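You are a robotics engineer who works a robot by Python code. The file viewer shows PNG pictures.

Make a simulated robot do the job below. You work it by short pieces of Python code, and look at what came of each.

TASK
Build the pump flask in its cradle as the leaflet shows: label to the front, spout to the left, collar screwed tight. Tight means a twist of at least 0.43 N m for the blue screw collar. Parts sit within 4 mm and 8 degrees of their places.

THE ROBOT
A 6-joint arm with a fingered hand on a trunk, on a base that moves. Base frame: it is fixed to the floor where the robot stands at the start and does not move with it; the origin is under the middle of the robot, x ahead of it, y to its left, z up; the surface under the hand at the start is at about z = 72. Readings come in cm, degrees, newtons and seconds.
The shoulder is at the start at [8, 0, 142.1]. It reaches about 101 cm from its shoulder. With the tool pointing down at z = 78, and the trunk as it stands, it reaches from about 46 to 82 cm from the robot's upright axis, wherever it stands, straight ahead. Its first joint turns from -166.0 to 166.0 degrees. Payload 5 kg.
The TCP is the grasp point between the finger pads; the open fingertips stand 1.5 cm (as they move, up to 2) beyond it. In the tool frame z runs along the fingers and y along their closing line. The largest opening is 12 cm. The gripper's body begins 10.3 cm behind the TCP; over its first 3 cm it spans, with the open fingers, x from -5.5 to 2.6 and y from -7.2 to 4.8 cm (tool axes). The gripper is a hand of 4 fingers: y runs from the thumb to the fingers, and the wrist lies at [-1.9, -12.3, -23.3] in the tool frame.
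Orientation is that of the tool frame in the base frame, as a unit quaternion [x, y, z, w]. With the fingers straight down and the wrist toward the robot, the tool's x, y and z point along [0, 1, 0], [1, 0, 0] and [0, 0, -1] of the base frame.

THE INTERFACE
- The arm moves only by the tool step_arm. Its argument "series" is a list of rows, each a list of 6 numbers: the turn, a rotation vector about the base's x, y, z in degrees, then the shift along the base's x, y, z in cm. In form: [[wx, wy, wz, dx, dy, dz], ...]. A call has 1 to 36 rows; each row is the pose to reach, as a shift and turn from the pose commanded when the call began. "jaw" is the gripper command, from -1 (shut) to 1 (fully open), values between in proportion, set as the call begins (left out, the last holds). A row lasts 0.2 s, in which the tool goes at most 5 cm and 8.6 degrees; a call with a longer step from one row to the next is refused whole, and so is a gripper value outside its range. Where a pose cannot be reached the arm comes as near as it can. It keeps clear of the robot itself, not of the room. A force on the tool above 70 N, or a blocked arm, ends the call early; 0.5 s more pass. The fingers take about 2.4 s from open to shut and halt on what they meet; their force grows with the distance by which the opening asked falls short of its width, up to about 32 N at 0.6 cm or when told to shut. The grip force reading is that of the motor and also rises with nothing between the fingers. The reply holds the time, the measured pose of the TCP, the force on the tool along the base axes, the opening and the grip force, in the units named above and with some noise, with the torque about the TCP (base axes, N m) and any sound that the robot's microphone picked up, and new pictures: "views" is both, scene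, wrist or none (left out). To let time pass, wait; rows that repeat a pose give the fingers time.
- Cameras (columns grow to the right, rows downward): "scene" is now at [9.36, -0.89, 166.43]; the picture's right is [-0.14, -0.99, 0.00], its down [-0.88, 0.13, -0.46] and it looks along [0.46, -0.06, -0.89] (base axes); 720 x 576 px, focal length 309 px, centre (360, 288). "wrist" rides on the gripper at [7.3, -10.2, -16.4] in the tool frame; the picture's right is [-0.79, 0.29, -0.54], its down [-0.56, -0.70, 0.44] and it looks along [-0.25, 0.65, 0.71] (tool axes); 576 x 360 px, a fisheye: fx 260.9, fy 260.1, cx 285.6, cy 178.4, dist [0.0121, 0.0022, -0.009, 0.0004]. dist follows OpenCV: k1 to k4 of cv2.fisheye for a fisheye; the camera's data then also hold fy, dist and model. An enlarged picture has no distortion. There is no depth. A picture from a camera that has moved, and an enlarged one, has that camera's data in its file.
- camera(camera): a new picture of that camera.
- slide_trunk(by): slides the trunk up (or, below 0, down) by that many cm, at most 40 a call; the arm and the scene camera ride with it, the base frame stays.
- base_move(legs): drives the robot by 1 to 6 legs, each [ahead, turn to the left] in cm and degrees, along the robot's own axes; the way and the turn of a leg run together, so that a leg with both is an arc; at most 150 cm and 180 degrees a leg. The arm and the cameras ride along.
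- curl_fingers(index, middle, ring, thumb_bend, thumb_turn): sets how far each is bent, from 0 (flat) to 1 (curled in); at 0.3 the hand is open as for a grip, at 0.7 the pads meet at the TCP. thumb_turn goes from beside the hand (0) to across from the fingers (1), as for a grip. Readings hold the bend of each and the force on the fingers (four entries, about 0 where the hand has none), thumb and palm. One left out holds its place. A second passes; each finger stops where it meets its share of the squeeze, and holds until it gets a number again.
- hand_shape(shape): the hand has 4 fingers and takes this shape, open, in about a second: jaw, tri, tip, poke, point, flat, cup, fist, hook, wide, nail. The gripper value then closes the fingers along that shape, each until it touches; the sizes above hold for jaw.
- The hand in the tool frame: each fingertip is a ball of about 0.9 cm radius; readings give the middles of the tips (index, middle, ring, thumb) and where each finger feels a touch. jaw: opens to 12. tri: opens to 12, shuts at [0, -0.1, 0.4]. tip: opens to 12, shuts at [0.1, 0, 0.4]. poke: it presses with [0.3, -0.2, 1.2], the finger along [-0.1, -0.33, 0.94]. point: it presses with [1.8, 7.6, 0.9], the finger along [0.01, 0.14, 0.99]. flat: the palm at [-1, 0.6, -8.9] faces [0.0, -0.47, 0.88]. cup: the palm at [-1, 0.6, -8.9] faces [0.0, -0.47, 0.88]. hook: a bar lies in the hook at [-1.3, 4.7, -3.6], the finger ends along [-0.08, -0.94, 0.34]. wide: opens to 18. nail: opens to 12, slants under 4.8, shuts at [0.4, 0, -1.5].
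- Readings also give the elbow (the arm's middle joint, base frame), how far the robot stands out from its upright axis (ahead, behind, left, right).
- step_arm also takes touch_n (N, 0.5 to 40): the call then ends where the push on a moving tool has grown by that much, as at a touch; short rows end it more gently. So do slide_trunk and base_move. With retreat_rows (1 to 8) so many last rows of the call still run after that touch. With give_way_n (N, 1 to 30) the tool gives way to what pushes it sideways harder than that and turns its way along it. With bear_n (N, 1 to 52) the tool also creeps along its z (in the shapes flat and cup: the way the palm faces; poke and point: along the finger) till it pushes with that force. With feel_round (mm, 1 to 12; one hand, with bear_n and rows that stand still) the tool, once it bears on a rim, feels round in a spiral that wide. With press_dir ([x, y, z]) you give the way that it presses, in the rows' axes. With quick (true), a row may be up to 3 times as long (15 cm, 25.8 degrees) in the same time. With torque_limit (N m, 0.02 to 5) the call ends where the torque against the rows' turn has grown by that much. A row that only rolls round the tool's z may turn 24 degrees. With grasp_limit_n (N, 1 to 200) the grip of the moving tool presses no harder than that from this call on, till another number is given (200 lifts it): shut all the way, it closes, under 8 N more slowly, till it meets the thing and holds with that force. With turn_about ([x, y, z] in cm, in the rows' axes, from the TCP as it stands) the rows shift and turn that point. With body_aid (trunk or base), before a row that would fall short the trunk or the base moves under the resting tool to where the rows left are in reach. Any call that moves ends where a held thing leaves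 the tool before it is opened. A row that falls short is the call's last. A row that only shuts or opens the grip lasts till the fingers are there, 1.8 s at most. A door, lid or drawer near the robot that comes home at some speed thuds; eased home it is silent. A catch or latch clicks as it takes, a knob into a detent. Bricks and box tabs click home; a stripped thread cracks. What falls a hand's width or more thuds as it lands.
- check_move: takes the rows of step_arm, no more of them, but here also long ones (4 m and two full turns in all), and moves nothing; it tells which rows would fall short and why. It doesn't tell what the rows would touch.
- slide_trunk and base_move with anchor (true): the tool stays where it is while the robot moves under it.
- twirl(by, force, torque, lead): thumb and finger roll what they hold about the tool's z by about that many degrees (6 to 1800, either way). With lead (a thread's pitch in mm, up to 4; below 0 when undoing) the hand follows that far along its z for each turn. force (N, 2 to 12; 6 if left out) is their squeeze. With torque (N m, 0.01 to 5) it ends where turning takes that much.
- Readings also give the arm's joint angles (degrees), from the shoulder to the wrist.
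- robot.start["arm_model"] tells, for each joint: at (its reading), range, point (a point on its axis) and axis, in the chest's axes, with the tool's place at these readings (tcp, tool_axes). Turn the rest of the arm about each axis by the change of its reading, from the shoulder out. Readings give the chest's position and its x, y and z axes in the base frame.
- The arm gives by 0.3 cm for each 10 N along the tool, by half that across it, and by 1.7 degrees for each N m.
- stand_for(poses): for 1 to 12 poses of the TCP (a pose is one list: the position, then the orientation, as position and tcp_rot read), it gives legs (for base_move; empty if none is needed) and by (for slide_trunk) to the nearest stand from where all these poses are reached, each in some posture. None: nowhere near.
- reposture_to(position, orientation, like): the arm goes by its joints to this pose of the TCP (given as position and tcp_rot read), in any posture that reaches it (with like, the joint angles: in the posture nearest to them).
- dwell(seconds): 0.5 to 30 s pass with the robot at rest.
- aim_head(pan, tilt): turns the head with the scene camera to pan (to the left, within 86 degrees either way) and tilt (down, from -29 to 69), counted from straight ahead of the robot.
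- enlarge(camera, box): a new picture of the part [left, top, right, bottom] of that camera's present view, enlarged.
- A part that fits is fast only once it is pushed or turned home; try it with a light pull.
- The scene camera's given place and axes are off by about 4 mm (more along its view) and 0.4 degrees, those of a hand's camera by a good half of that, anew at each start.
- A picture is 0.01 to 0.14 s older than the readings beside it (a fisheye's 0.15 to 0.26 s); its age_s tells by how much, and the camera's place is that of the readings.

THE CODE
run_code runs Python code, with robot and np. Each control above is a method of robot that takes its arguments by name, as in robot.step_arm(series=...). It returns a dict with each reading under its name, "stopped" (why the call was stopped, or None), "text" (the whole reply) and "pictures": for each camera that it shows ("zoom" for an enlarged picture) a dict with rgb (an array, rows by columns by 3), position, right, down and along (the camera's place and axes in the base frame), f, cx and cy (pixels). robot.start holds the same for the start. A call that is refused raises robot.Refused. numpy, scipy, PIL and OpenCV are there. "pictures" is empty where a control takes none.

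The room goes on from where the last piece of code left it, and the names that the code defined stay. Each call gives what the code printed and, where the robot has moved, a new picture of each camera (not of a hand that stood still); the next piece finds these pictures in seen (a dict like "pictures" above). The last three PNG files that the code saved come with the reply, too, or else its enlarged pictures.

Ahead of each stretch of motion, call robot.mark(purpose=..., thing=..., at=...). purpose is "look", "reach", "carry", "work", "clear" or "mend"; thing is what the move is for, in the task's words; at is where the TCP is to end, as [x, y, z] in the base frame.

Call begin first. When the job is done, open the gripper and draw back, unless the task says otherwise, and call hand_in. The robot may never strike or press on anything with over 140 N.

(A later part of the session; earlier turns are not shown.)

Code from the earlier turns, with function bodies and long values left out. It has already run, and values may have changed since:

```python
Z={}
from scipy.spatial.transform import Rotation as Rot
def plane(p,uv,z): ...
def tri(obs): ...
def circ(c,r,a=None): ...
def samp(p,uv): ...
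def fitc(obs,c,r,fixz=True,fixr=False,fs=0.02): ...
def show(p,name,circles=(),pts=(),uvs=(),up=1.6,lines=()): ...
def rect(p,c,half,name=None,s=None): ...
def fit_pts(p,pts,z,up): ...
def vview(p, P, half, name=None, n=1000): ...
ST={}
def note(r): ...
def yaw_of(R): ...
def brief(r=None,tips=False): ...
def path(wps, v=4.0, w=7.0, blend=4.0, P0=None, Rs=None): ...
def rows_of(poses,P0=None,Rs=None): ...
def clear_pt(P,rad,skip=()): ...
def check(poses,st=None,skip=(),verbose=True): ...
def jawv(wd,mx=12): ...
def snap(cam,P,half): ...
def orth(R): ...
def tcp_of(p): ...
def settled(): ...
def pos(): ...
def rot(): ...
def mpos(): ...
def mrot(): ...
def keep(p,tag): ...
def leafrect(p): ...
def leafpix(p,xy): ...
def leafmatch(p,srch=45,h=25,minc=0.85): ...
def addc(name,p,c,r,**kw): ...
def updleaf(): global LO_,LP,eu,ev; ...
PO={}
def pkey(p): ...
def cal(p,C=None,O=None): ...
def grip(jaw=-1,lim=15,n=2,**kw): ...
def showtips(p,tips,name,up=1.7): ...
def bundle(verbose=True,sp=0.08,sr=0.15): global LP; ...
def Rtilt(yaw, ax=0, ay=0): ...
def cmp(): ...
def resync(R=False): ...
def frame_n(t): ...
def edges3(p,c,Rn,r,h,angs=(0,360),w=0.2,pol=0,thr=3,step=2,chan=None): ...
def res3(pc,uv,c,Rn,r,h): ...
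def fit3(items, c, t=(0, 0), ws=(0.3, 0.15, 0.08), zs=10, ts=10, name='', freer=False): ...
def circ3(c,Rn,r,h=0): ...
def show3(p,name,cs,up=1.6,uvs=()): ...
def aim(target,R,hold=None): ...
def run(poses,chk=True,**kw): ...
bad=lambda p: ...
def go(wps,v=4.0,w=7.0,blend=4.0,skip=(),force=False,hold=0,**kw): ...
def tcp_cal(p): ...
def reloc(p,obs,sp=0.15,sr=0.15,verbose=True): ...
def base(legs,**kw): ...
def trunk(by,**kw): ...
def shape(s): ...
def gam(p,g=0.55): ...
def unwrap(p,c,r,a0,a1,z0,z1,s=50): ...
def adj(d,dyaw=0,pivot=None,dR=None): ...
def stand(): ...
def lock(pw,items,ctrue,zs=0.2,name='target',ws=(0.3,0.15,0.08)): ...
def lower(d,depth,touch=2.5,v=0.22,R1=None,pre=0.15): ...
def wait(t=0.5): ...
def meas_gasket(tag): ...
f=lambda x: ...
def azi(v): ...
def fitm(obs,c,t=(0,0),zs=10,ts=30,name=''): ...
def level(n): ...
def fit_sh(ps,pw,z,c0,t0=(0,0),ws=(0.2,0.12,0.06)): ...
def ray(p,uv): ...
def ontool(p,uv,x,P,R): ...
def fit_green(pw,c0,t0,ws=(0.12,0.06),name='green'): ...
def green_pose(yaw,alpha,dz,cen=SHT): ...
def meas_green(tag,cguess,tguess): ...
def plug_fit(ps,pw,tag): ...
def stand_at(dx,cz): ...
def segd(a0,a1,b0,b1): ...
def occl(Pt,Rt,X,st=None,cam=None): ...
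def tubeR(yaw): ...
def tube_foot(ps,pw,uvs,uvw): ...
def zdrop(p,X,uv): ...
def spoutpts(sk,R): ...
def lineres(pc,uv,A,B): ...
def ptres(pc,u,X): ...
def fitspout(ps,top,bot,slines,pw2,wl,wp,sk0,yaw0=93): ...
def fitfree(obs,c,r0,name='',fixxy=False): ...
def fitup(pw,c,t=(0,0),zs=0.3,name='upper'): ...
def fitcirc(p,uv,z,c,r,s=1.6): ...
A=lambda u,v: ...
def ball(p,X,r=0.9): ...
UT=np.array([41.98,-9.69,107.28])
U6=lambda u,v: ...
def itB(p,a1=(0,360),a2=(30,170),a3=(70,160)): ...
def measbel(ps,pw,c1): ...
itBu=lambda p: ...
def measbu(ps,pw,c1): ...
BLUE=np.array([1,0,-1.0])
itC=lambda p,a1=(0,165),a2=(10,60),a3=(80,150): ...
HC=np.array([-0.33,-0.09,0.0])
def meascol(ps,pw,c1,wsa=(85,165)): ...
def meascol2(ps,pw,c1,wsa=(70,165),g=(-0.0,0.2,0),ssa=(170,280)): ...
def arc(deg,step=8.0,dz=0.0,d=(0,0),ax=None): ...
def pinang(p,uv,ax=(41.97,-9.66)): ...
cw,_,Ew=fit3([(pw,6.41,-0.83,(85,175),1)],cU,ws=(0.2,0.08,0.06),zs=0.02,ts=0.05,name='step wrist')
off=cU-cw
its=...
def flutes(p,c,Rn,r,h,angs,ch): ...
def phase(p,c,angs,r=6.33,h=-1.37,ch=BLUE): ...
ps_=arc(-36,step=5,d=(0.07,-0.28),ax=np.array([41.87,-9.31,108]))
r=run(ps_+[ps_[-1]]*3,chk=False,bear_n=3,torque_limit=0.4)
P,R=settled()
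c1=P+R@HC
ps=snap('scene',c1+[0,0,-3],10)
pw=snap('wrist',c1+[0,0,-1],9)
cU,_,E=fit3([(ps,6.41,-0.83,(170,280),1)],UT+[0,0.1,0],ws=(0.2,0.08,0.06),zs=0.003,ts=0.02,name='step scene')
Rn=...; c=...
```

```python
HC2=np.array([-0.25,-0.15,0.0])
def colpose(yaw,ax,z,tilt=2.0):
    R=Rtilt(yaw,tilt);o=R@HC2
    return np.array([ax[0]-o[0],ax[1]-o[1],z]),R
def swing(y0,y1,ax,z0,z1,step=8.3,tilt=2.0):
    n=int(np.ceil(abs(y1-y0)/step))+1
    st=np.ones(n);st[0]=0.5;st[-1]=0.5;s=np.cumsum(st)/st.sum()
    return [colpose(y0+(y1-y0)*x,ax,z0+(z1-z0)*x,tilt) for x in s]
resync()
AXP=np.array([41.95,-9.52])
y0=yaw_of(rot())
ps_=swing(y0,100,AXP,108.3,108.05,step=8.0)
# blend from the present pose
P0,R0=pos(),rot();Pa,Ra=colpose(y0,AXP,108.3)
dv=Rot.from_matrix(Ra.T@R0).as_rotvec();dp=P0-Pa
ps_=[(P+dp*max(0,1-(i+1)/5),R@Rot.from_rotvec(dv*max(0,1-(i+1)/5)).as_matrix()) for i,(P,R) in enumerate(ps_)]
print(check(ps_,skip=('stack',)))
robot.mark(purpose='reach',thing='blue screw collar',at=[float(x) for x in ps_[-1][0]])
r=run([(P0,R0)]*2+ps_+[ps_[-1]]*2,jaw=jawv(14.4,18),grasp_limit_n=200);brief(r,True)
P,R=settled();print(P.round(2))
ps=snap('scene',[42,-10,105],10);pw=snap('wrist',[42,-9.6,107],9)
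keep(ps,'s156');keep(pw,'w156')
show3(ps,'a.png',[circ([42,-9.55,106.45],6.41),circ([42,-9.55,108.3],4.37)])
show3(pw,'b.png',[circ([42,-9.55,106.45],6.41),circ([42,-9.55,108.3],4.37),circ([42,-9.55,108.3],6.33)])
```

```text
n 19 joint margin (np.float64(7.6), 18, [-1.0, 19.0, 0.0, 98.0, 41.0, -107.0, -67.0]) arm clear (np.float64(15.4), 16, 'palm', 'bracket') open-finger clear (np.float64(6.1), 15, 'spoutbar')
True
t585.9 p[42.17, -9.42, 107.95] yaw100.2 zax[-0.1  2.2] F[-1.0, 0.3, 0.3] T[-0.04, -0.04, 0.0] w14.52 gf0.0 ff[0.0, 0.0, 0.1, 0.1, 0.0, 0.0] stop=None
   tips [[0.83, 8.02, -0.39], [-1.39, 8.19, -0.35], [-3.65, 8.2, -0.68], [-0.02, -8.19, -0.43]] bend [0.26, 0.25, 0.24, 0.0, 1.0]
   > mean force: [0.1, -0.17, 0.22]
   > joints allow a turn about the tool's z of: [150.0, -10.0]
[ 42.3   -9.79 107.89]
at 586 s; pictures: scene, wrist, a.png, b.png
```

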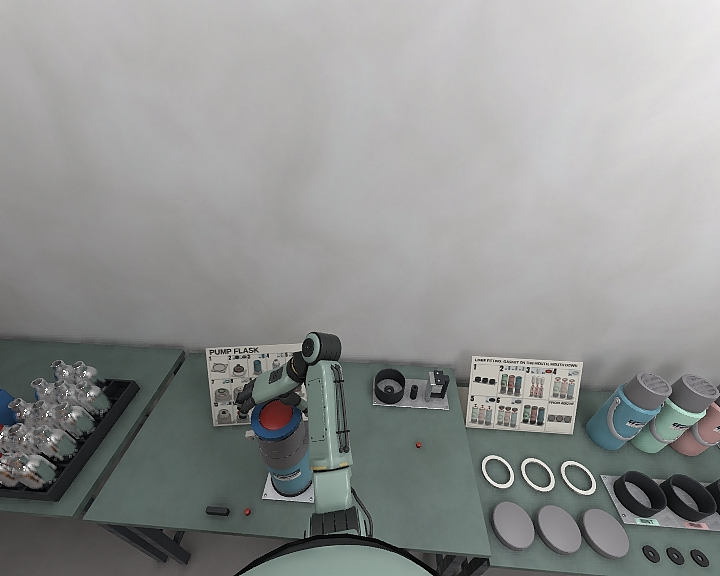

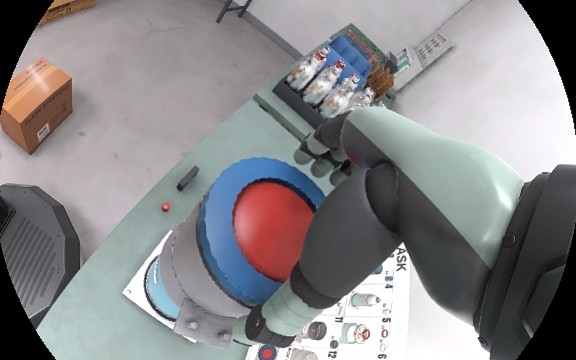

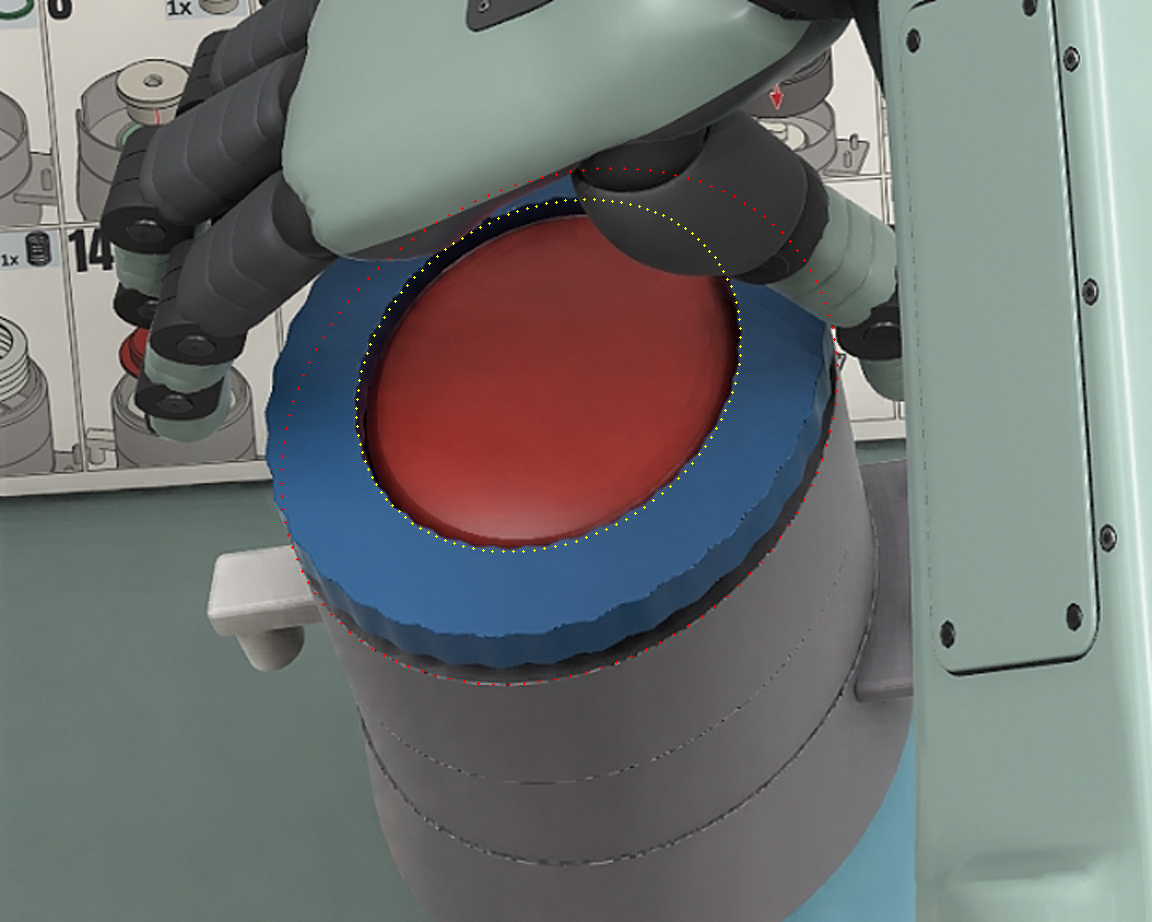

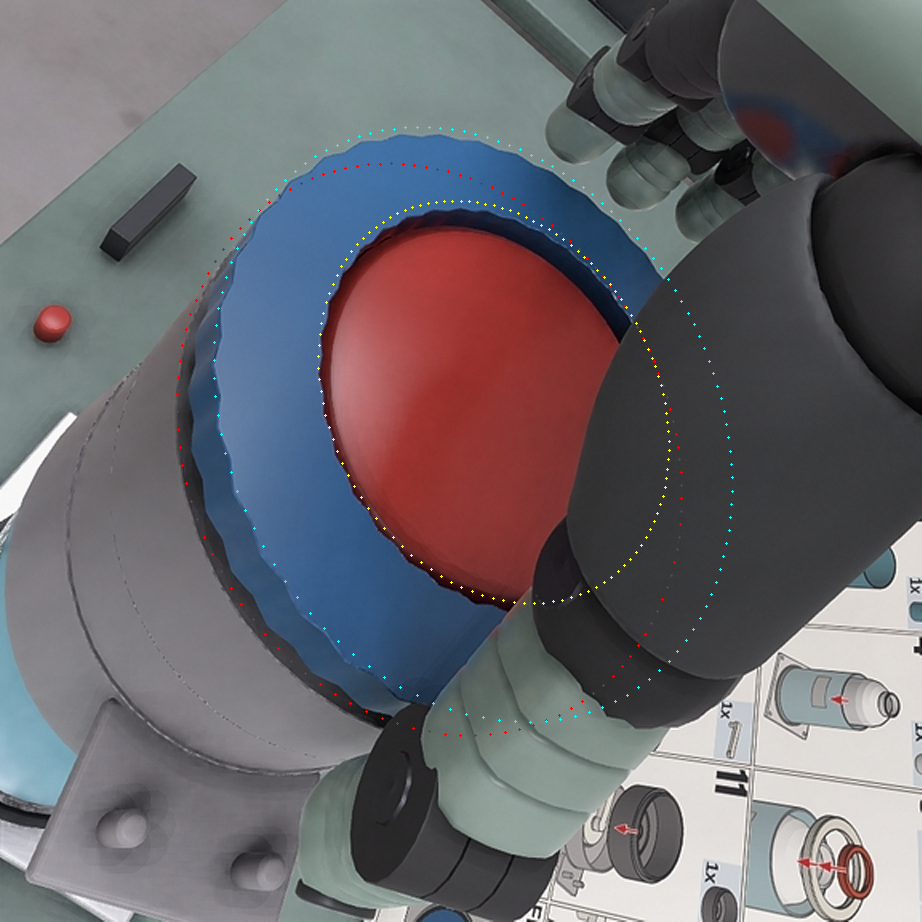

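```python
def colmeas(ps,pw,z,cg=(42,-9.55),show=True,ssa=(170,280),sin=(130,320),sout=(170,270)):
    PO.clear();P,R=tcp_of(pw) if False else (None,None)
    cU,_,E0=fit3([(ps,6.41,-0.83,ssa,1)],[cg[0],cg[1],107.28],ws=(0.2,0.08,0.06),zs=0.003,ts=0.02,name='step scene')
    # collar height: xy tied to the step ring
    best=[]
    c,Rn,E=fit3([(ps,4.37,0,sin,-BLUE),(ps,6.33,-1.37,sout,BLUE)],[cU[0],cU[1],z],ws=(0.3,0.2,0.12),ts=0.05,name='collar scene')
    a=c-cal(ps)['position'];a/=a[2];t=((cU-c)[:2]@a[:2])/(a[:2]@a[:2]);cz=c+a*t
    ph=phase(ps,c,(190,270));ph=[p for p in ph if p[1]==36]
    print('  collar on axis',cz.round(3),'phase',ph)
    if show: show3(ps,'a.png',[circ(cU-[0,0,0.83],6.41),circ3(c,Rn,4.37,0)],uvs=E+E0)
    return cU,cz
def wristoff(pw,cz,yaw,show=True):
    PO.clear();o=yaw+22
    its=[(pw,4.37,0,(75+o,165+o),-BLUE),(pw,4.37,0,(-15+o,35+o),1),(pw,6.33,0,(10+o,60+o),BLUE),(pw,6.33,-1.37,(80+o,150+o),BLUE)]
    c,Rn,E=fit3(its,cz,ws=(0.4,0.2,0.12),ts=0.05,zs=0.3,name='collar wrist')
    if show: show3(pw,'b.png',[circ3(c,Rn,4.37,0),circ3(c,Rn,6.33,0)],uvs=E)
    print('  off',(cz-c).round(2));return c
for s,w,y,cg in (('s152','w152',-22,(41.95,-9.64)),('s154','w154',0,(41.96,-9.43)),('s155','w155',-36,(42,-9.54)),('s156','w156',100,(42,-9.54))):
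    print(s);cU,cz=colmeas(Z[s],Z[w],108.3,cg,ssa=(190,280) if s=='s154' else (170,280),sin=(170,320) if s=='s154' else (130,320),sout=(190,270) if s=='s154' else (170,270));cw=wristoff(Z[w],cz,y)
print(pos(),P, 'collar in tool',(R.T@(cw-P)).round(2))
```

```text
s152
step scene c [ 41.942  -9.641 107.28 ] tilt(rx,ry) [ 0. -0.] dr -0.0 n 55 [55] rms 0.011
collar scene c [ 41.986  -9.626 108.379] tilt(rx,ry) [0. 0.] dr -0.0 n 136 [95, 50] rms 0.021
  collar on axis [ 41.948  -9.65  108.449] phase [(np.float64(0.02), 36, np.float64(-0.62))]
collar wrist c [ 41.945  -9.622 108.337] tilt(rx,ry) [0.01 0.01] dr -0.0 n 107 [43, 25, 25, 35] rms 0.021
  off [ 0.   -0.03  0.11]
s154
step scene c [ 41.957  -9.433 107.28 ] tilt(rx,ry) [0. 0.] dr -0.0 n 45 [45] rms 0.008
collar scene c [ 41.961  -9.444 108.464] tilt(rx,ry) [0. 0.] dr -0.0 n 102 [71, 40] rms 0.02
  collar on axis [ 41.963  -9.443 108.461] phase [(np.float64(0.02), 36, np.float64(3.93))]
collar wrist c [ 41.935  -9.343 108.205] tilt(rx,ry) [0.   0.01] dr -0.0 n 116 [45, 25, 25, 35] rms 0.02
  off [ 0.03 -0.1   0.26]
s155
step scene c [ 42.005  -9.542 107.28 ] tilt(rx,ry) [ 0. -0.] dr -0.0 n 55 [55] rms 0.009
collar scene c [ 42.063  -9.506 108.31 ] tilt(rx,ry) [0. 0.] dr -0.0 n 136 [95, 50] rms 0.021
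  collar on axis [ 42.006  -9.544 108.417] phase [(np.float64(0.019), 36, np.float64(-1.57))]
collar wrist c [ 41.842  -9.517 108.215] tilt(rx,ry) [0.01 0.01] dr -0.0 n 110 [45, 25, 25, 35] rms 0.021
  off [ 0.16 -0.03  0.2 ]
s156
step scene c [ 42.02   -9.544 107.28 ] tilt(rx,ry) [ 0. -0.] dr -0.0 n 53 [54] rms 0.013
collar scene c [ 42.083  -9.485 108.286] tilt(rx,ry) [0. 0.] dr -0.0 n 129 [91, 50] rms 0.02
  collar on axis [ 42.012  -9.533 108.42 ] phase [(np.float64(0.02), 36, np.float64(-1.59))]
collar wrist c [ 42.144  -9.611 108.184] tilt(rx,ry) [-0.01  0.  ] dr -0.0 n 114 [45, 25, 25, 35] rms 0.021
  off [-0.13  0.08  0.24]
[ 41.6777667   -9.41578087 108.05      ] [ 42.30030726  -9.78958244 107.8880134 ] collar in tool [ 0.12  0.21 -0.29]
at 586 s; pictures: a.png, b.png
```

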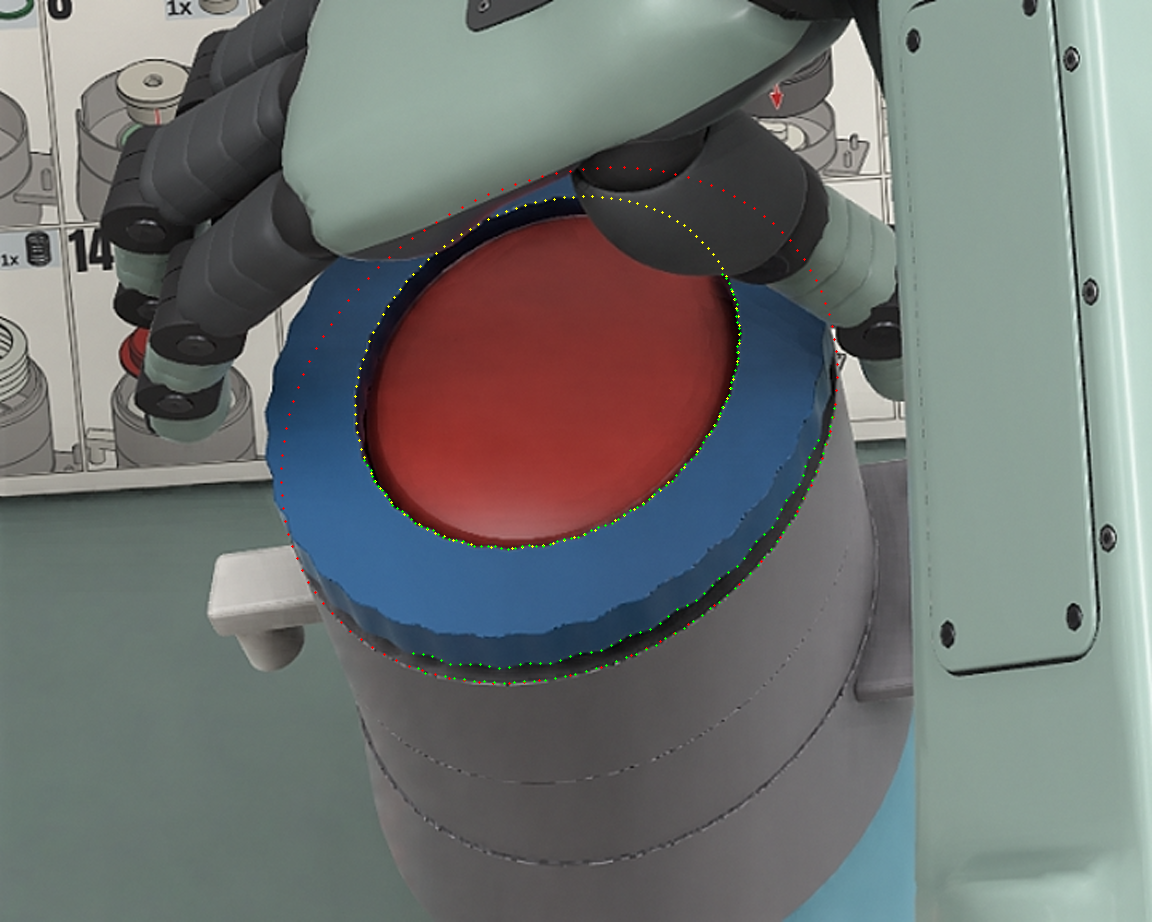

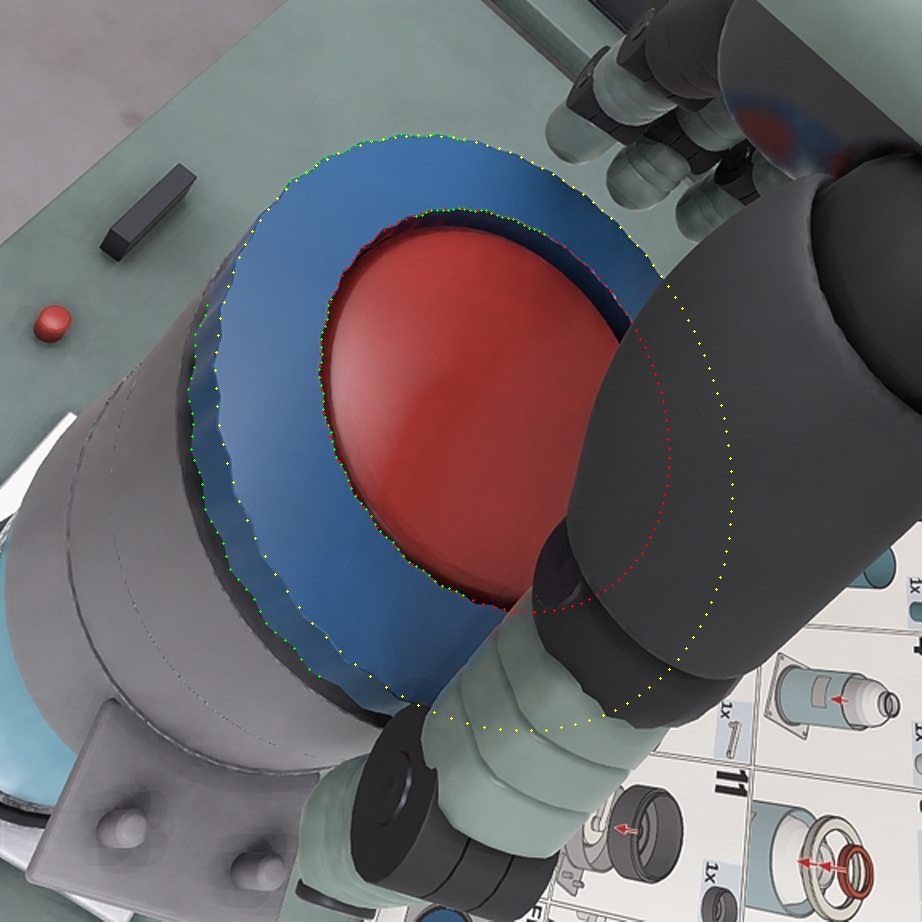

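```python
print('clock',ST['clock'],pos().round(2))
A100=np.array([41.52,-9.23])
axc=lambda yaw: A100+np.array([0.33,-0.26])*(100-yaw)/136
def swing2(y0,y1,z0,z1,step=8.3,tilt=2.0):
    n=int(np.ceil(abs(y1-y0)/step))+1
    st=np.ones(n);st[0]=0.5;st[-1]=0.5;s=np.cumsum(st)/st.sum()
    return [colpose(y0+(y1-y0)*x,axc(y0+(y1-y0)*x),z0+(z1-z0)*x,tilt) for x in s]
Pg,Rg=colpose(100,axc(100),108.05)
robot.mark(purpose='reach',thing='blue screw collar',at=[float(x) for x in Pg])
r=run([((pos()+Pg)/2,Rg),(Pg,Rg),(Pg,Rg)],chk=False,jaw=-1,grasp_limit_n=8);brief(r,True)
r=wait(0.5) if r['gripper_force']<5 else r
P,R=settled();print(P.round(2))
ps=snap('scene',[42,-10,105],10);pw=snap('wrist',[42,-9.6,107],9)
keep(ps,'s157');keep(pw,'w157')
cU,cz=colmeas(ps,pw,108.3);cw=wristoff(pw,cz,100);print('collar in tool',(R.T@(cw-P)).round(2))
```

```text
clock 585.9 [ 41.68  -9.42 108.05]
t587.0 p[41.71, -8.98, 107.83] yaw100.2 zax[-0.1  2.2] F[0.2, -0.3, 0.5] T[-0.01, 0.05, 0.01] w12.37 gf0.0 ff[1.0, 0.0, 0.0, 0.1, 0.9, 0.1] stop=None
   tips [[0.79, 6.73, 0.42], [-1.47, 6.64, 0.41], [-3.44, 6.73, 0.01], [0.04, -7.79, -0.25]] bend [0.32, 0.31, 0.32, 0.16, 0.97]
   > touch: [[0.75, 5.82, -0.31], -, -, [-0.12, -6.81, -0.65]]
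   > joints allow a turn about the tool's z of: [140.0, -20.0]
t587.5 p[41.7, -8.94, 107.84] yaw100.2 zax[-0.1  2.3] F[0.3, -1.0, 0.5] T[-0.01, 0.0, -0.01] w12.33 gf8.6 ff[3.9, 1.4, 0.0, 0.1, 6.2, 0.0] stop=None
   > mean force: [0.24, 0.5, 0.16]
   > touch: [[0.71, 5.81, -0.29], [-1.29, 5.75, 0.42], -, [-0.13, -6.82, -0.48]]
[ 41.82  -9.16 107.91]
step scene c [ 42.005  -9.559 107.28 ] tilt(rx,ry) [ 0. -0.] dr -0.0 n 55 [55] rms 0.013
collar scene c [ 42.043  -9.518 108.35 ] tilt(rx,ry) [-0. -0.] dr -0.0 n 120 [82, 50] rms 0.02
  collar on axis [ 41.997  -9.548 108.435] phase [(np.float64(0.02), 36, np.float64(-1.58))]
collar wrist c [ 42.152  -9.458 108.263] tilt(rx,ry) [-0.01  0.  ] dr -0.0 n 113 [43, 25, 25, 35] rms 0.021
  off [-0.15 -0.09  0.17]
collar in tool [-0.27 -0.34 -0.36]
at 587 s; pictures: scene, wrist, a.png, b.png
```

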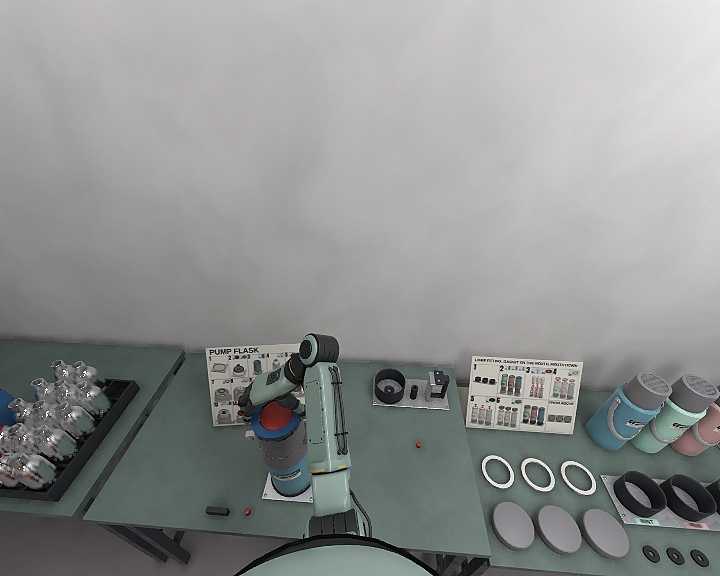

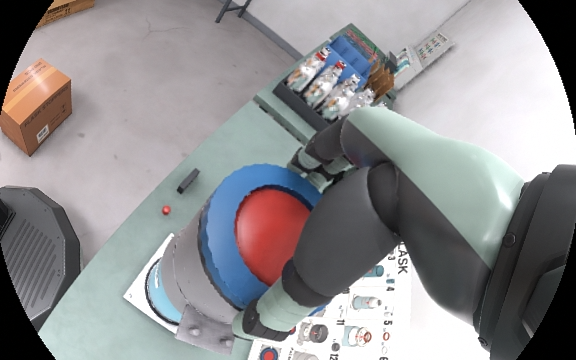

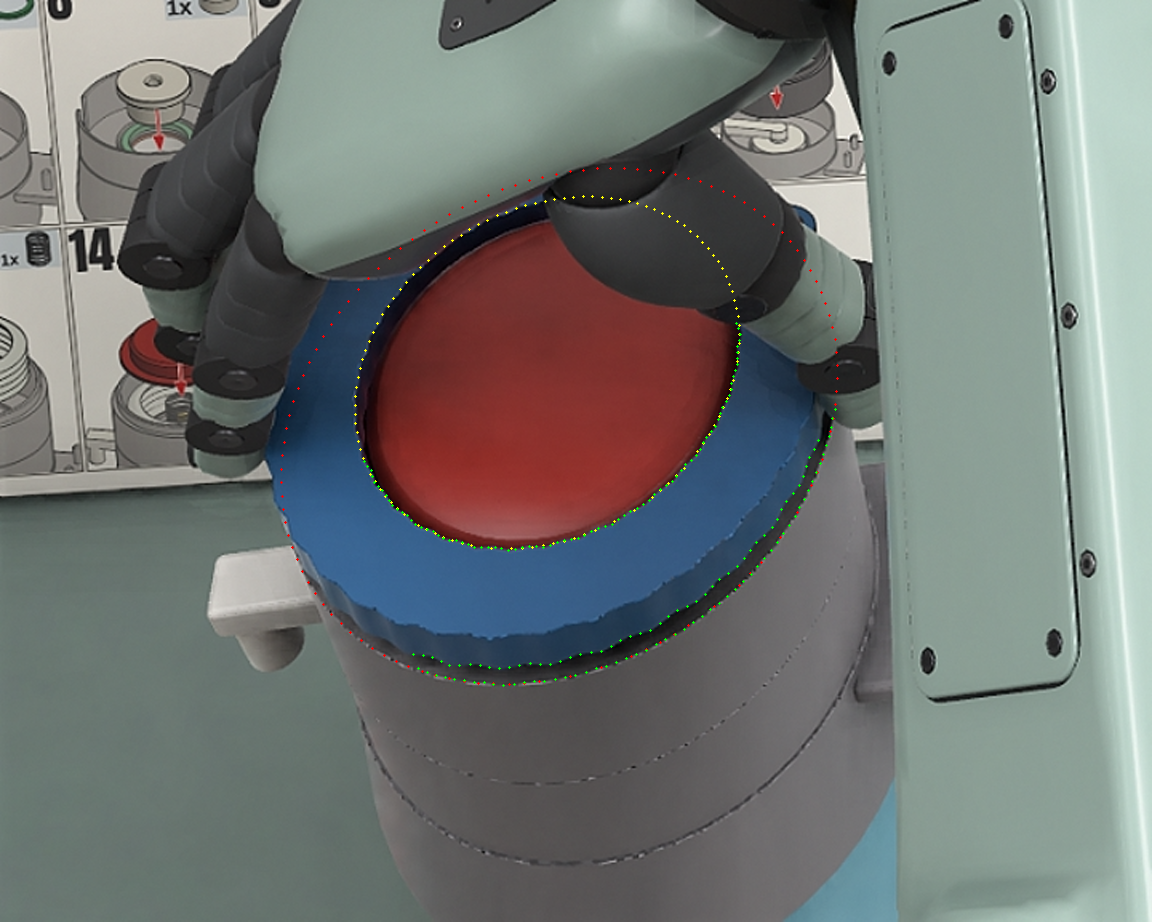

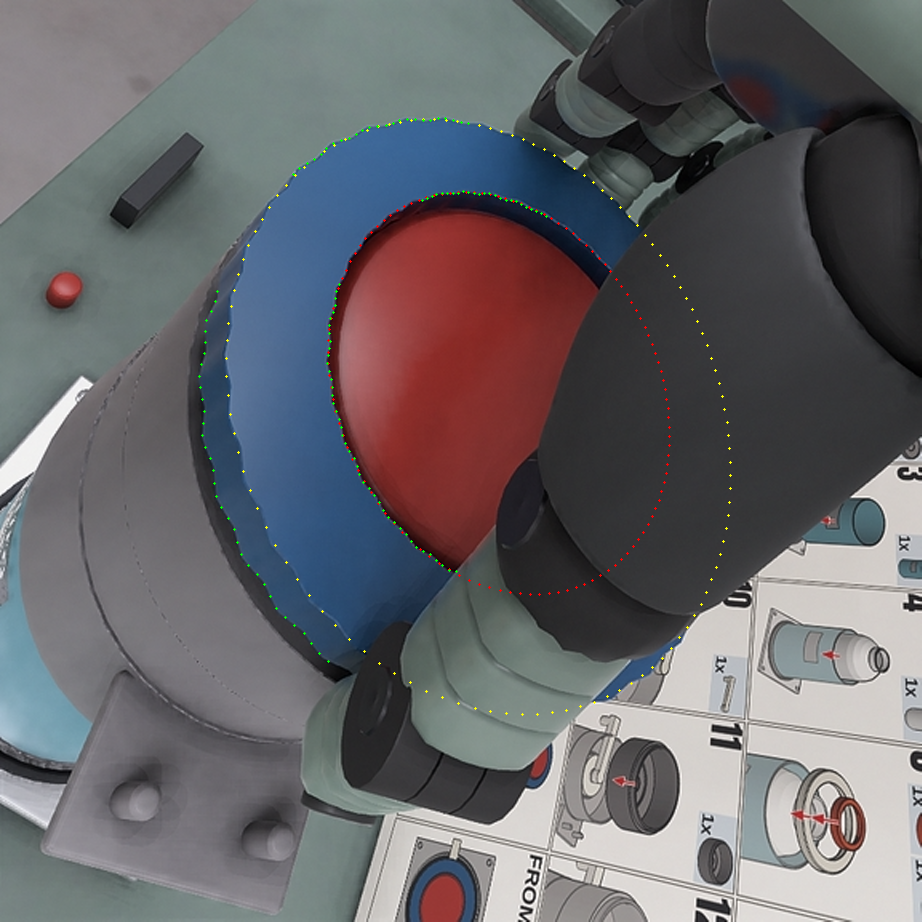

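```python
HC2=np.array([-0.27,-0.34,0.0])
A100=(pos()+rot()@HC2)[:2];A36=np.array([41.85,-9.49])
axc=lambda yaw: A100+(A36-A100)*(100-yaw)/136
ps_=swing2(100,-36,108.05,107.85)
print(A100.round(2),check(ps_,skip=('stack',)))
robot.mark(purpose='work',thing='blue screw collar',at=[float(x) for x in ps_[-1][0]])
r=run(ps_+[ps_[-1]]*2,chk=False,bear_n=4,torque_limit=0.35);brief(r,True)
P,R=settled();print(P.round(2),ps_[-1][0].round(2))
ps=snap('scene',[42,-10,105],10);pw=snap('wrist',[42,-9.6,107],9)
keep(ps,'s158');keep(pw,'w158')
cU,cz=colmeas(ps,pw,108.2);cw=wristoff(pw,cz,yaw_of(R));print('collar in tool',(R.T@(cw-P)).round(2))
```

```text
n 18 joint margin (np.float64(7.2), 17, [-30.0, 14.0, 0.0, 105.0, -41.0, -108.0, 65.0]) arm clear (np.float64(15.0), 17, 'palm', 'spoutbar') open-finger clear (np.float64(6.1), 3, 'spoutbar')
[41.57 -9.41] True
t591.6 p[42.75, -9.45, 107.75] yaw-36.0 zax[ 2.  -1.4] F[-0.1, 1.0, 4.6] T[-0.09, -0.11, 0.11] w12.3 gf8.3 ff[6.6, 3.5, 0.8, 0.1, 10.7, 0.0] stop=None
   tips [[0.7, 6.54, 0.35], [-1.51, 6.46, 0.48], [-3.61, 5.91, 0.05], [-0.15, -7.48, -0.13]] bend [0.32, 0.32, 0.37, 0.37, 0.97]
   > mean force: [0.1, 0.33, 4.73]
   > touch: [[0.74, 5.79, -0.29], [-1.34, 5.8, 0.54], [-3.17, 5.32, 0.0], [-0.17, -6.71, -0.52]]
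   > joints allow a turn about the tool's z of: [10.0, -150.0]
[ 42.43  -9.31 107.8 ] [ 42.28  -9.47 107.85]
step scene c [ 42.031  -9.563 107.28 ] tilt(rx,ry) [ 0. -0.] dr -0.0 n 55 [55] rms 0.01
collar scene c [ 42.097  -9.525 108.203] tilt(rx,ry) [0. 0.] dr -0.0 n 138 [95, 50] rms 0.021
  collar on axis [ 42.034  -9.568 108.323] phase [(np.float64(0.02), 36, np.float64(3.0))]
collar wrist c [ 42.047  -9.489 108.145] tilt(rx,ry) [0.01 0.01] dr -0.0 n 103 [43, 25, 25, 35] rms 0.02
  off [-0.01 -0.08  0.18]
collar in tool [-0.37 -0.19 -0.35]
at 592 s; pictures: scene, wrist, a.png, b.png
```

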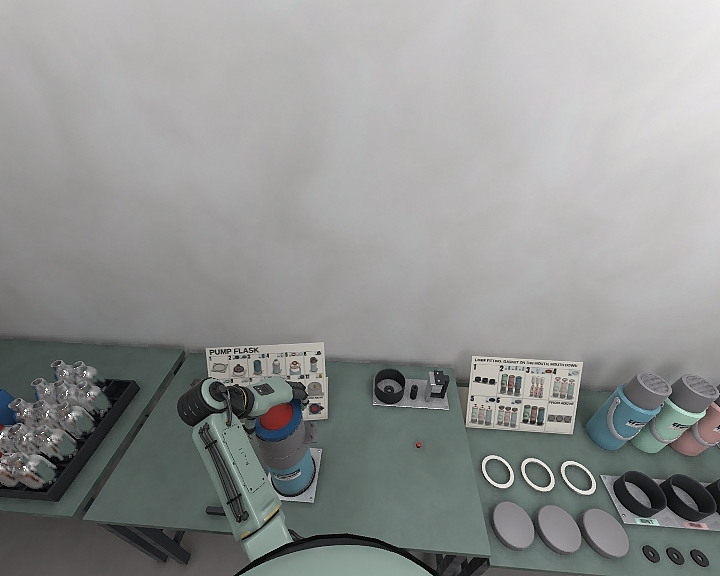

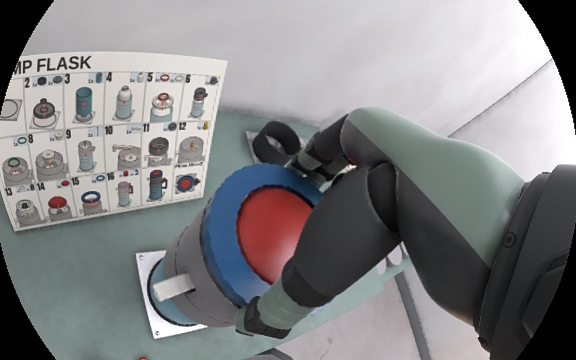

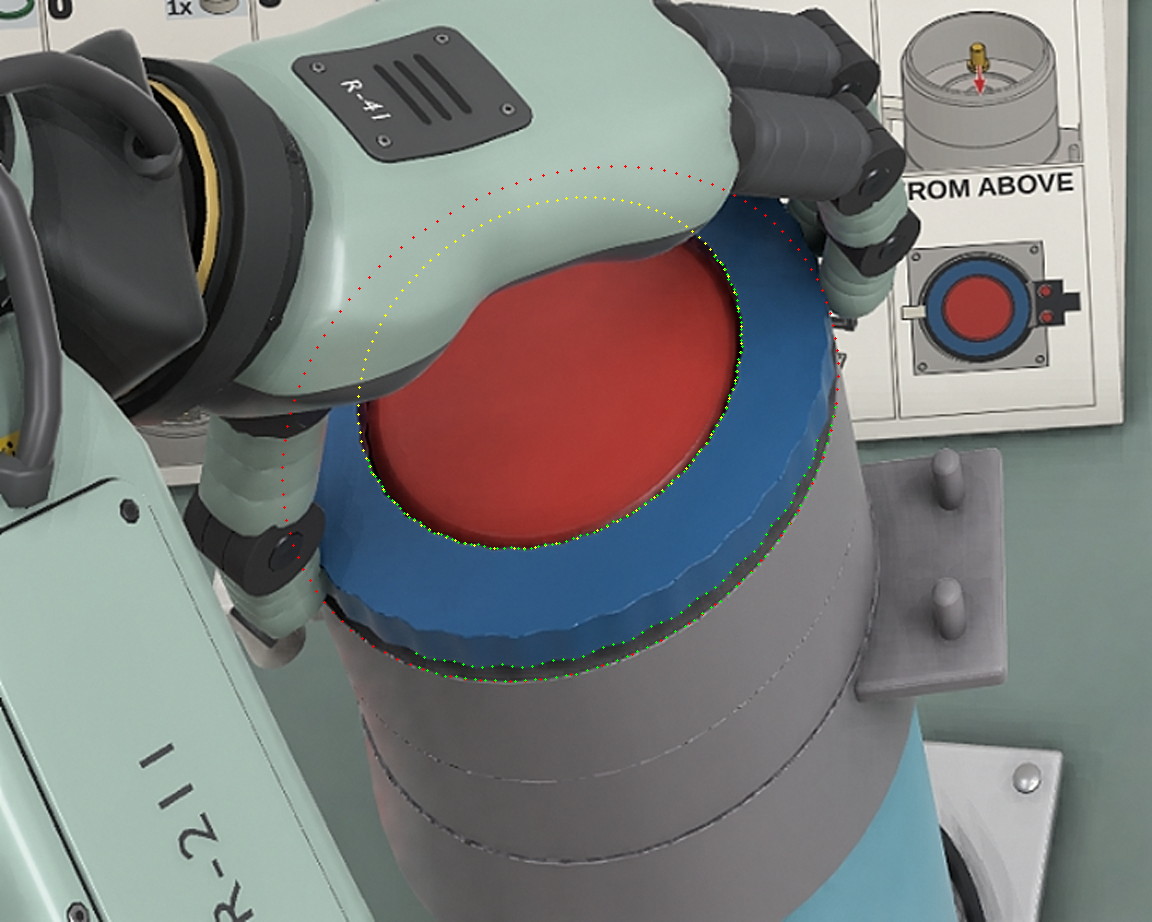

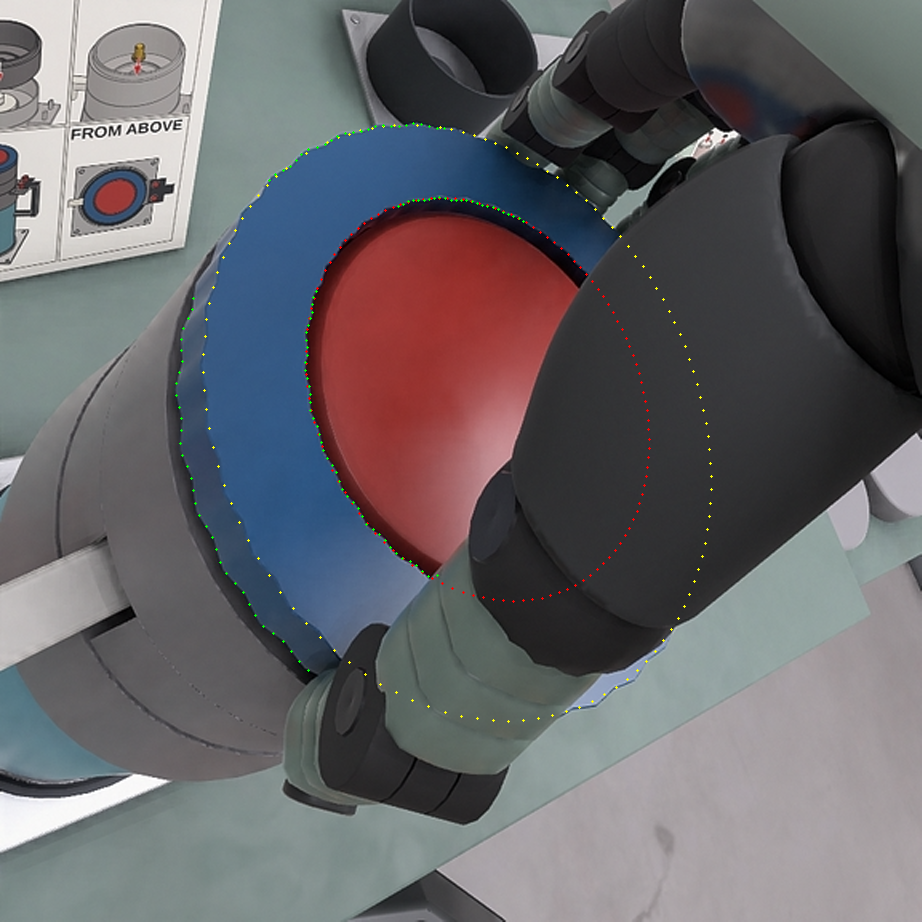

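```python
def arcto(y1,dz,drift,hc,step=8.3,tilt=2.0):
    P0,R0=pos(),rot();y0=yaw_of(R0);a0=(P0+R0@hc)[:2]
    n=int(np.ceil(abs(y1-y0)/step))+1
    st=np.ones(n);st[0]=0.5;st[-1]=0.5;s=np.cumsum(st)/st.sum();out=[]
    dv=Rot.from_matrix(Rtilt(y0,tilt).T@R0).as_rotvec()
    for x in s:
        R=Rtilt(y0+(y1-y0)*x,tilt)@Rot.from_rotvec(dv*max(0,1-3*x)).as_matrix();a=a0+np.array(drift)*x;o=R@hc
        out.append((np.array([a[0]-o[0],a[1]-o[1],P0[2]+dz*x]),R))
    return out
def intool(tag,z,yaw=None):
    P,R=settled()
    ps=snap('scene',[42,-10,105],10);pw=snap('wrist',[42,-9.6,107],9)
    keep(ps,'s'+tag);keep(pw,'w'+tag)
    cU,cz=colmeas(ps,pw,z);cw=wristoff(pw,cz,yaw_of(R));h=R.T@(cw-P);print('collar in tool',h.round(2));return h,cz
def back(y1,h,dz=0.1):
    # open and swing back; h = collar centre in the tool now
    y0=yaw_of(rot());k=(y1-y0)/136
    want=np.array([-0.27,-0.25,0]);hh=np.array([h[0],h[1],0])
    ps_=arcto(y1,dz,np.array([-0.30,0.17])*k+(Rtilt(y1,2)@(hh-want))[:2],hh)
    assert check(ps_,skip=('stack',))
    robot.mark(purpose='reach',thing='blue screw collar',at=[float(x) for x in ps_[-1][0]])
    r=run([(pos(),rot())]*2+ps_,jaw=jawv(14.2,18),grasp_limit_n=200);brief(r)
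def close(lim):
    r=run([(pos(),rot())],chk=False,jaw=-1,grasp_limit_n=lim);brief(r,True)
    if r['gripper_force']<0.6*lim: r=wait(0.5)
    return r
def turn(y1,h,bear,tl,step=8.3,dz=-0.2,hold=2):
    y0=yaw_of(rot());k=(y0-y1)/136
    ps_=arcto(y1,dz*k,np.array([0.31,-0.16])*k,np.array([h[0],h[1],0]),step=step)
    assert check(ps_,skip=('stack',))
    robot.mark(purpose='work',thing='blue screw collar',at=[float(x) for x in ps_[-1][0]])
    r=run(ps_+[ps_[-1]]*hold,chk=False,bear_n=bear,torque_limit=tl);brief(r,True);return r
back(100,[-0.37,-0.19],dz=0.12)
close(14)
h,cz=intool('159',108.2)
```

```text
n 18 joint margin (np.float64(7.9), 17, [-1.0, 19.0, 0.0, 99.0, 41.0, -107.0, -67.0]) arm clear (np.float64(15.0), 0, 'palm', 'spoutbar') open-finger clear (np.float64(5.9), 14, 'spoutbar')
t597.3 p[41.51, -9.24, 107.77] yaw100.1 zax[-0.5  2.1] F[0.2, -0.1, 0.3] T[0.02, -0.02, -0.01] w14.11 gf0.1 ff[0.0, 0.0, 0.0, 0.0, 0.1, 0.0] stop=None
   > joints allow a turn about the tool's z of: [150.0, -20.0]
t598.9 p[41.61, -9.36, 108.06] yaw100.1 zax[-0.2  1.9] F[-0.5, -1.0, 4.7] T[-0.05, -0.02, 0.02] w12.07 gf13.9 ff[12.1, 3.5, 0.1, 0.0, 17.4, 0.0] stop=None
   tips [[0.79, 6.98, 0.24], [-1.56, 6.93, 0.52], [-3.54, 6.42, 0.02], [-0.01, -7.42, 0.14]] bend [0.29, 0.3, 0.34, 0.33, 0.97]
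   > mean force: [0.01, -0.41, 2.29]
   > touch: [[0.7, 6.08, -0.09], [-1.53, 6.08, 0.46], -, [0.01, -6.49, -0.47]]
   > joints allow a turn about the tool's z of: [150.0, -20.0]
step scene c [ 42.036  -9.494 107.28 ] tilt(rx,ry) [ 0. -0.] dr -0.0 n 55 [55] rms 0.013
collar scene c [ 42.068  -9.462 108.274] tilt(rx,ry) [ 0. -0.] dr -0.0 n 121 [81, 50] rms 0.022
  collar on axis [ 42.031  -9.486 108.342] phase [(np.float64(0.02), 36, np.float64(2.99))]
collar wrist c [ 42.301  -9.406 108.157] tilt(rx,ry) [-0.01  0.  ] dr -0.0 n 107 [39, 25, 25, 35] rms 0.022
  off [-0.27 -0.08  0.19]
collar in tool [-0.41  0.05 -0.08]
at 599 s; pictures: scene, wrist, a.png, b.png
```

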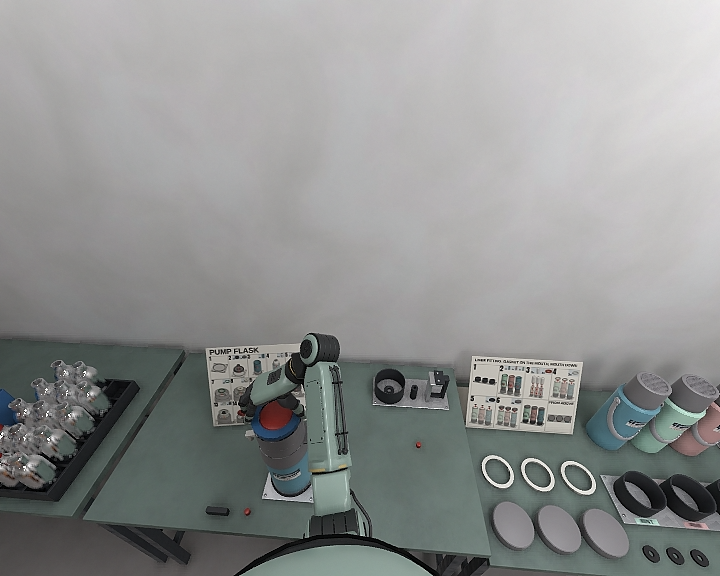

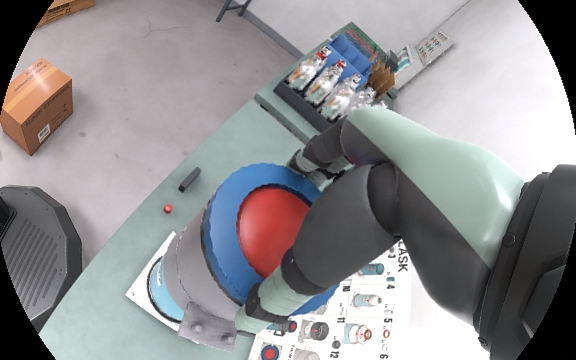

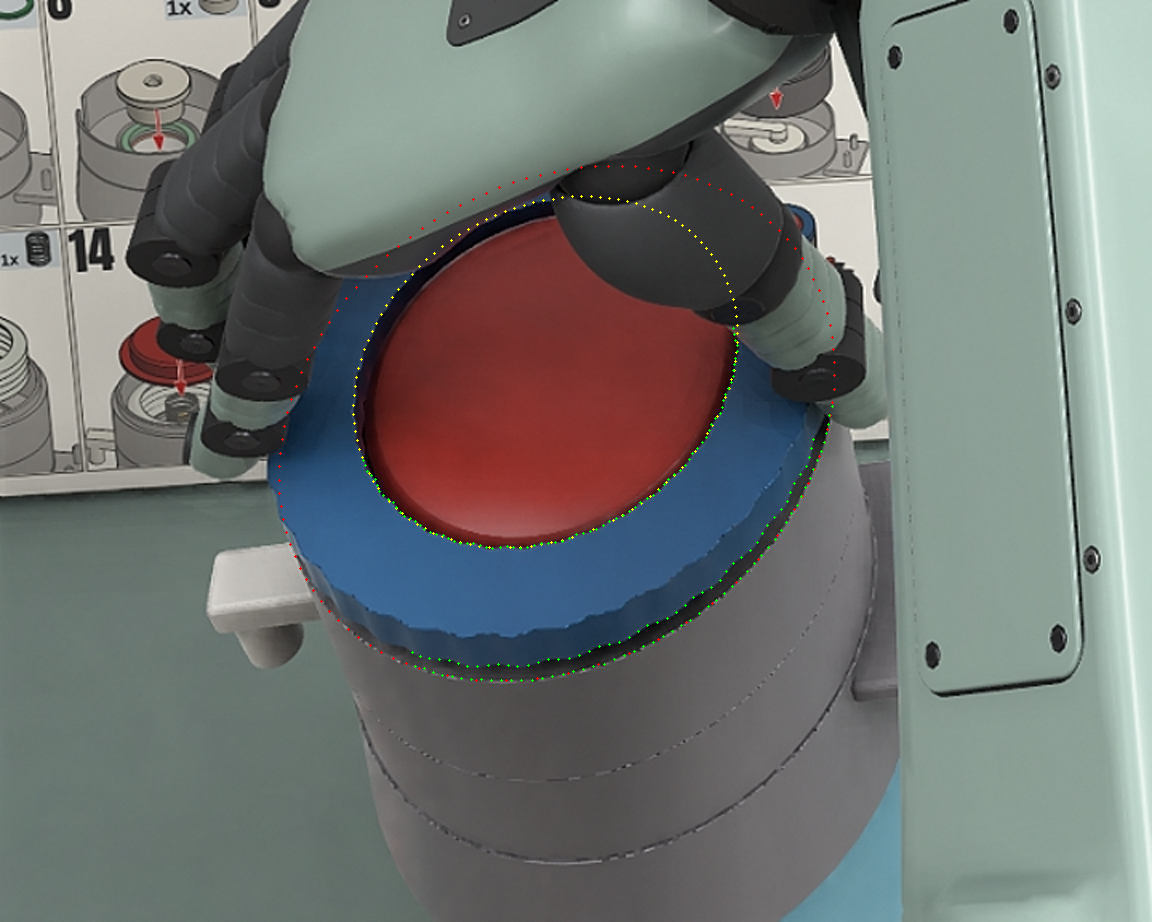

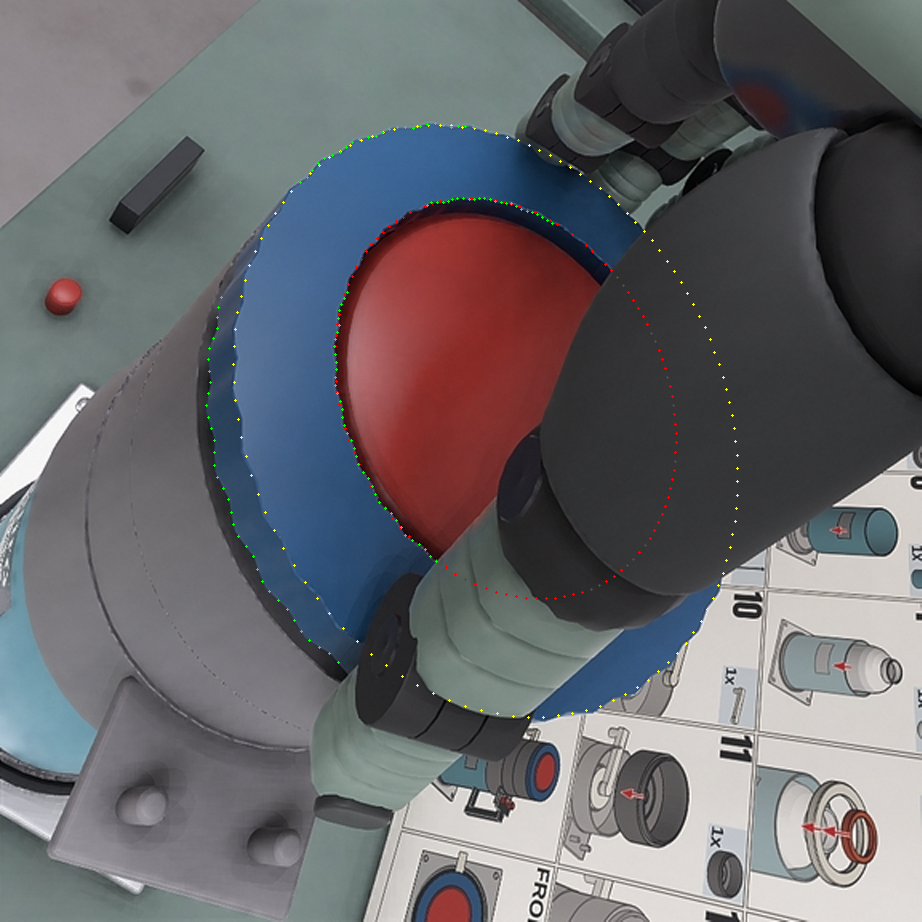

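```python
r=turn(-36,h,10,0.3)
h,cz=intool('160',108.1)
```

```text
n 18 joint margin (np.float64(7.2), 17, [-31.0, 15.0, 0.0, 104.0, -41.0, -108.0, 65.0]) arm clear (np.float64(14.7), 17, 'palm', 'spoutbar') open-finger clear (np.float64(5.9), 1, 'spoutbar')
t603.1 p[42.57, -9.0, 107.9] yaw-35.8 zax[ 1.6 -0.9] F[-0.6, -1.8, 10.5] T[0.04, 0.1, 0.07] w12.02 gf13.3 ff[11.7, 4.1, 0.2, 0.1, 16.5, 0.0] stop=None
   tips [[0.79, 6.98, 0.24], [-1.39, 7.02, 0.51], [-3.54, 6.42, 0.02], [-0.01, -7.42, 0.14]] bend [0.29, 0.3, 0.34, 0.21, 0.97]
   > mean force: [-1.5, -2.26, 10.61]
   > touch: [[0.55, 6.21, -0.05], [-1.37, 6.25, 0.49], -, [0.04, -6.41, -0.55]]
   > joints allow a turn about the tool's z of: [10.0, -150.0]
step scene c [ 42.065  -9.478 107.28 ] tilt(rx,ry) [ 0. -0.] dr -0.0 n 55 [55] rms 0.01
collar scene c [ 42.13   -9.441 108.119] tilt(rx,ry) [-0. -0.] dr -0.0 n 137 [95, 50] rms 0.021
  collar on axis [ 42.068  -9.483 108.236] phase [(np.float64(0.02), 36, np.float64(-2.98))]
collar wrist c [ 42.038  -9.439 108.011] tilt(rx,ry) [0.01 0.01] dr -0.0 n 105 [39, 25, 25, 35] rms 0.021
  off [ 0.03 -0.04  0.23]
collar in tool [-0.49  0.08 -0.09]
at 603 s; pictures: scene, wrist, a.png, b.png
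```

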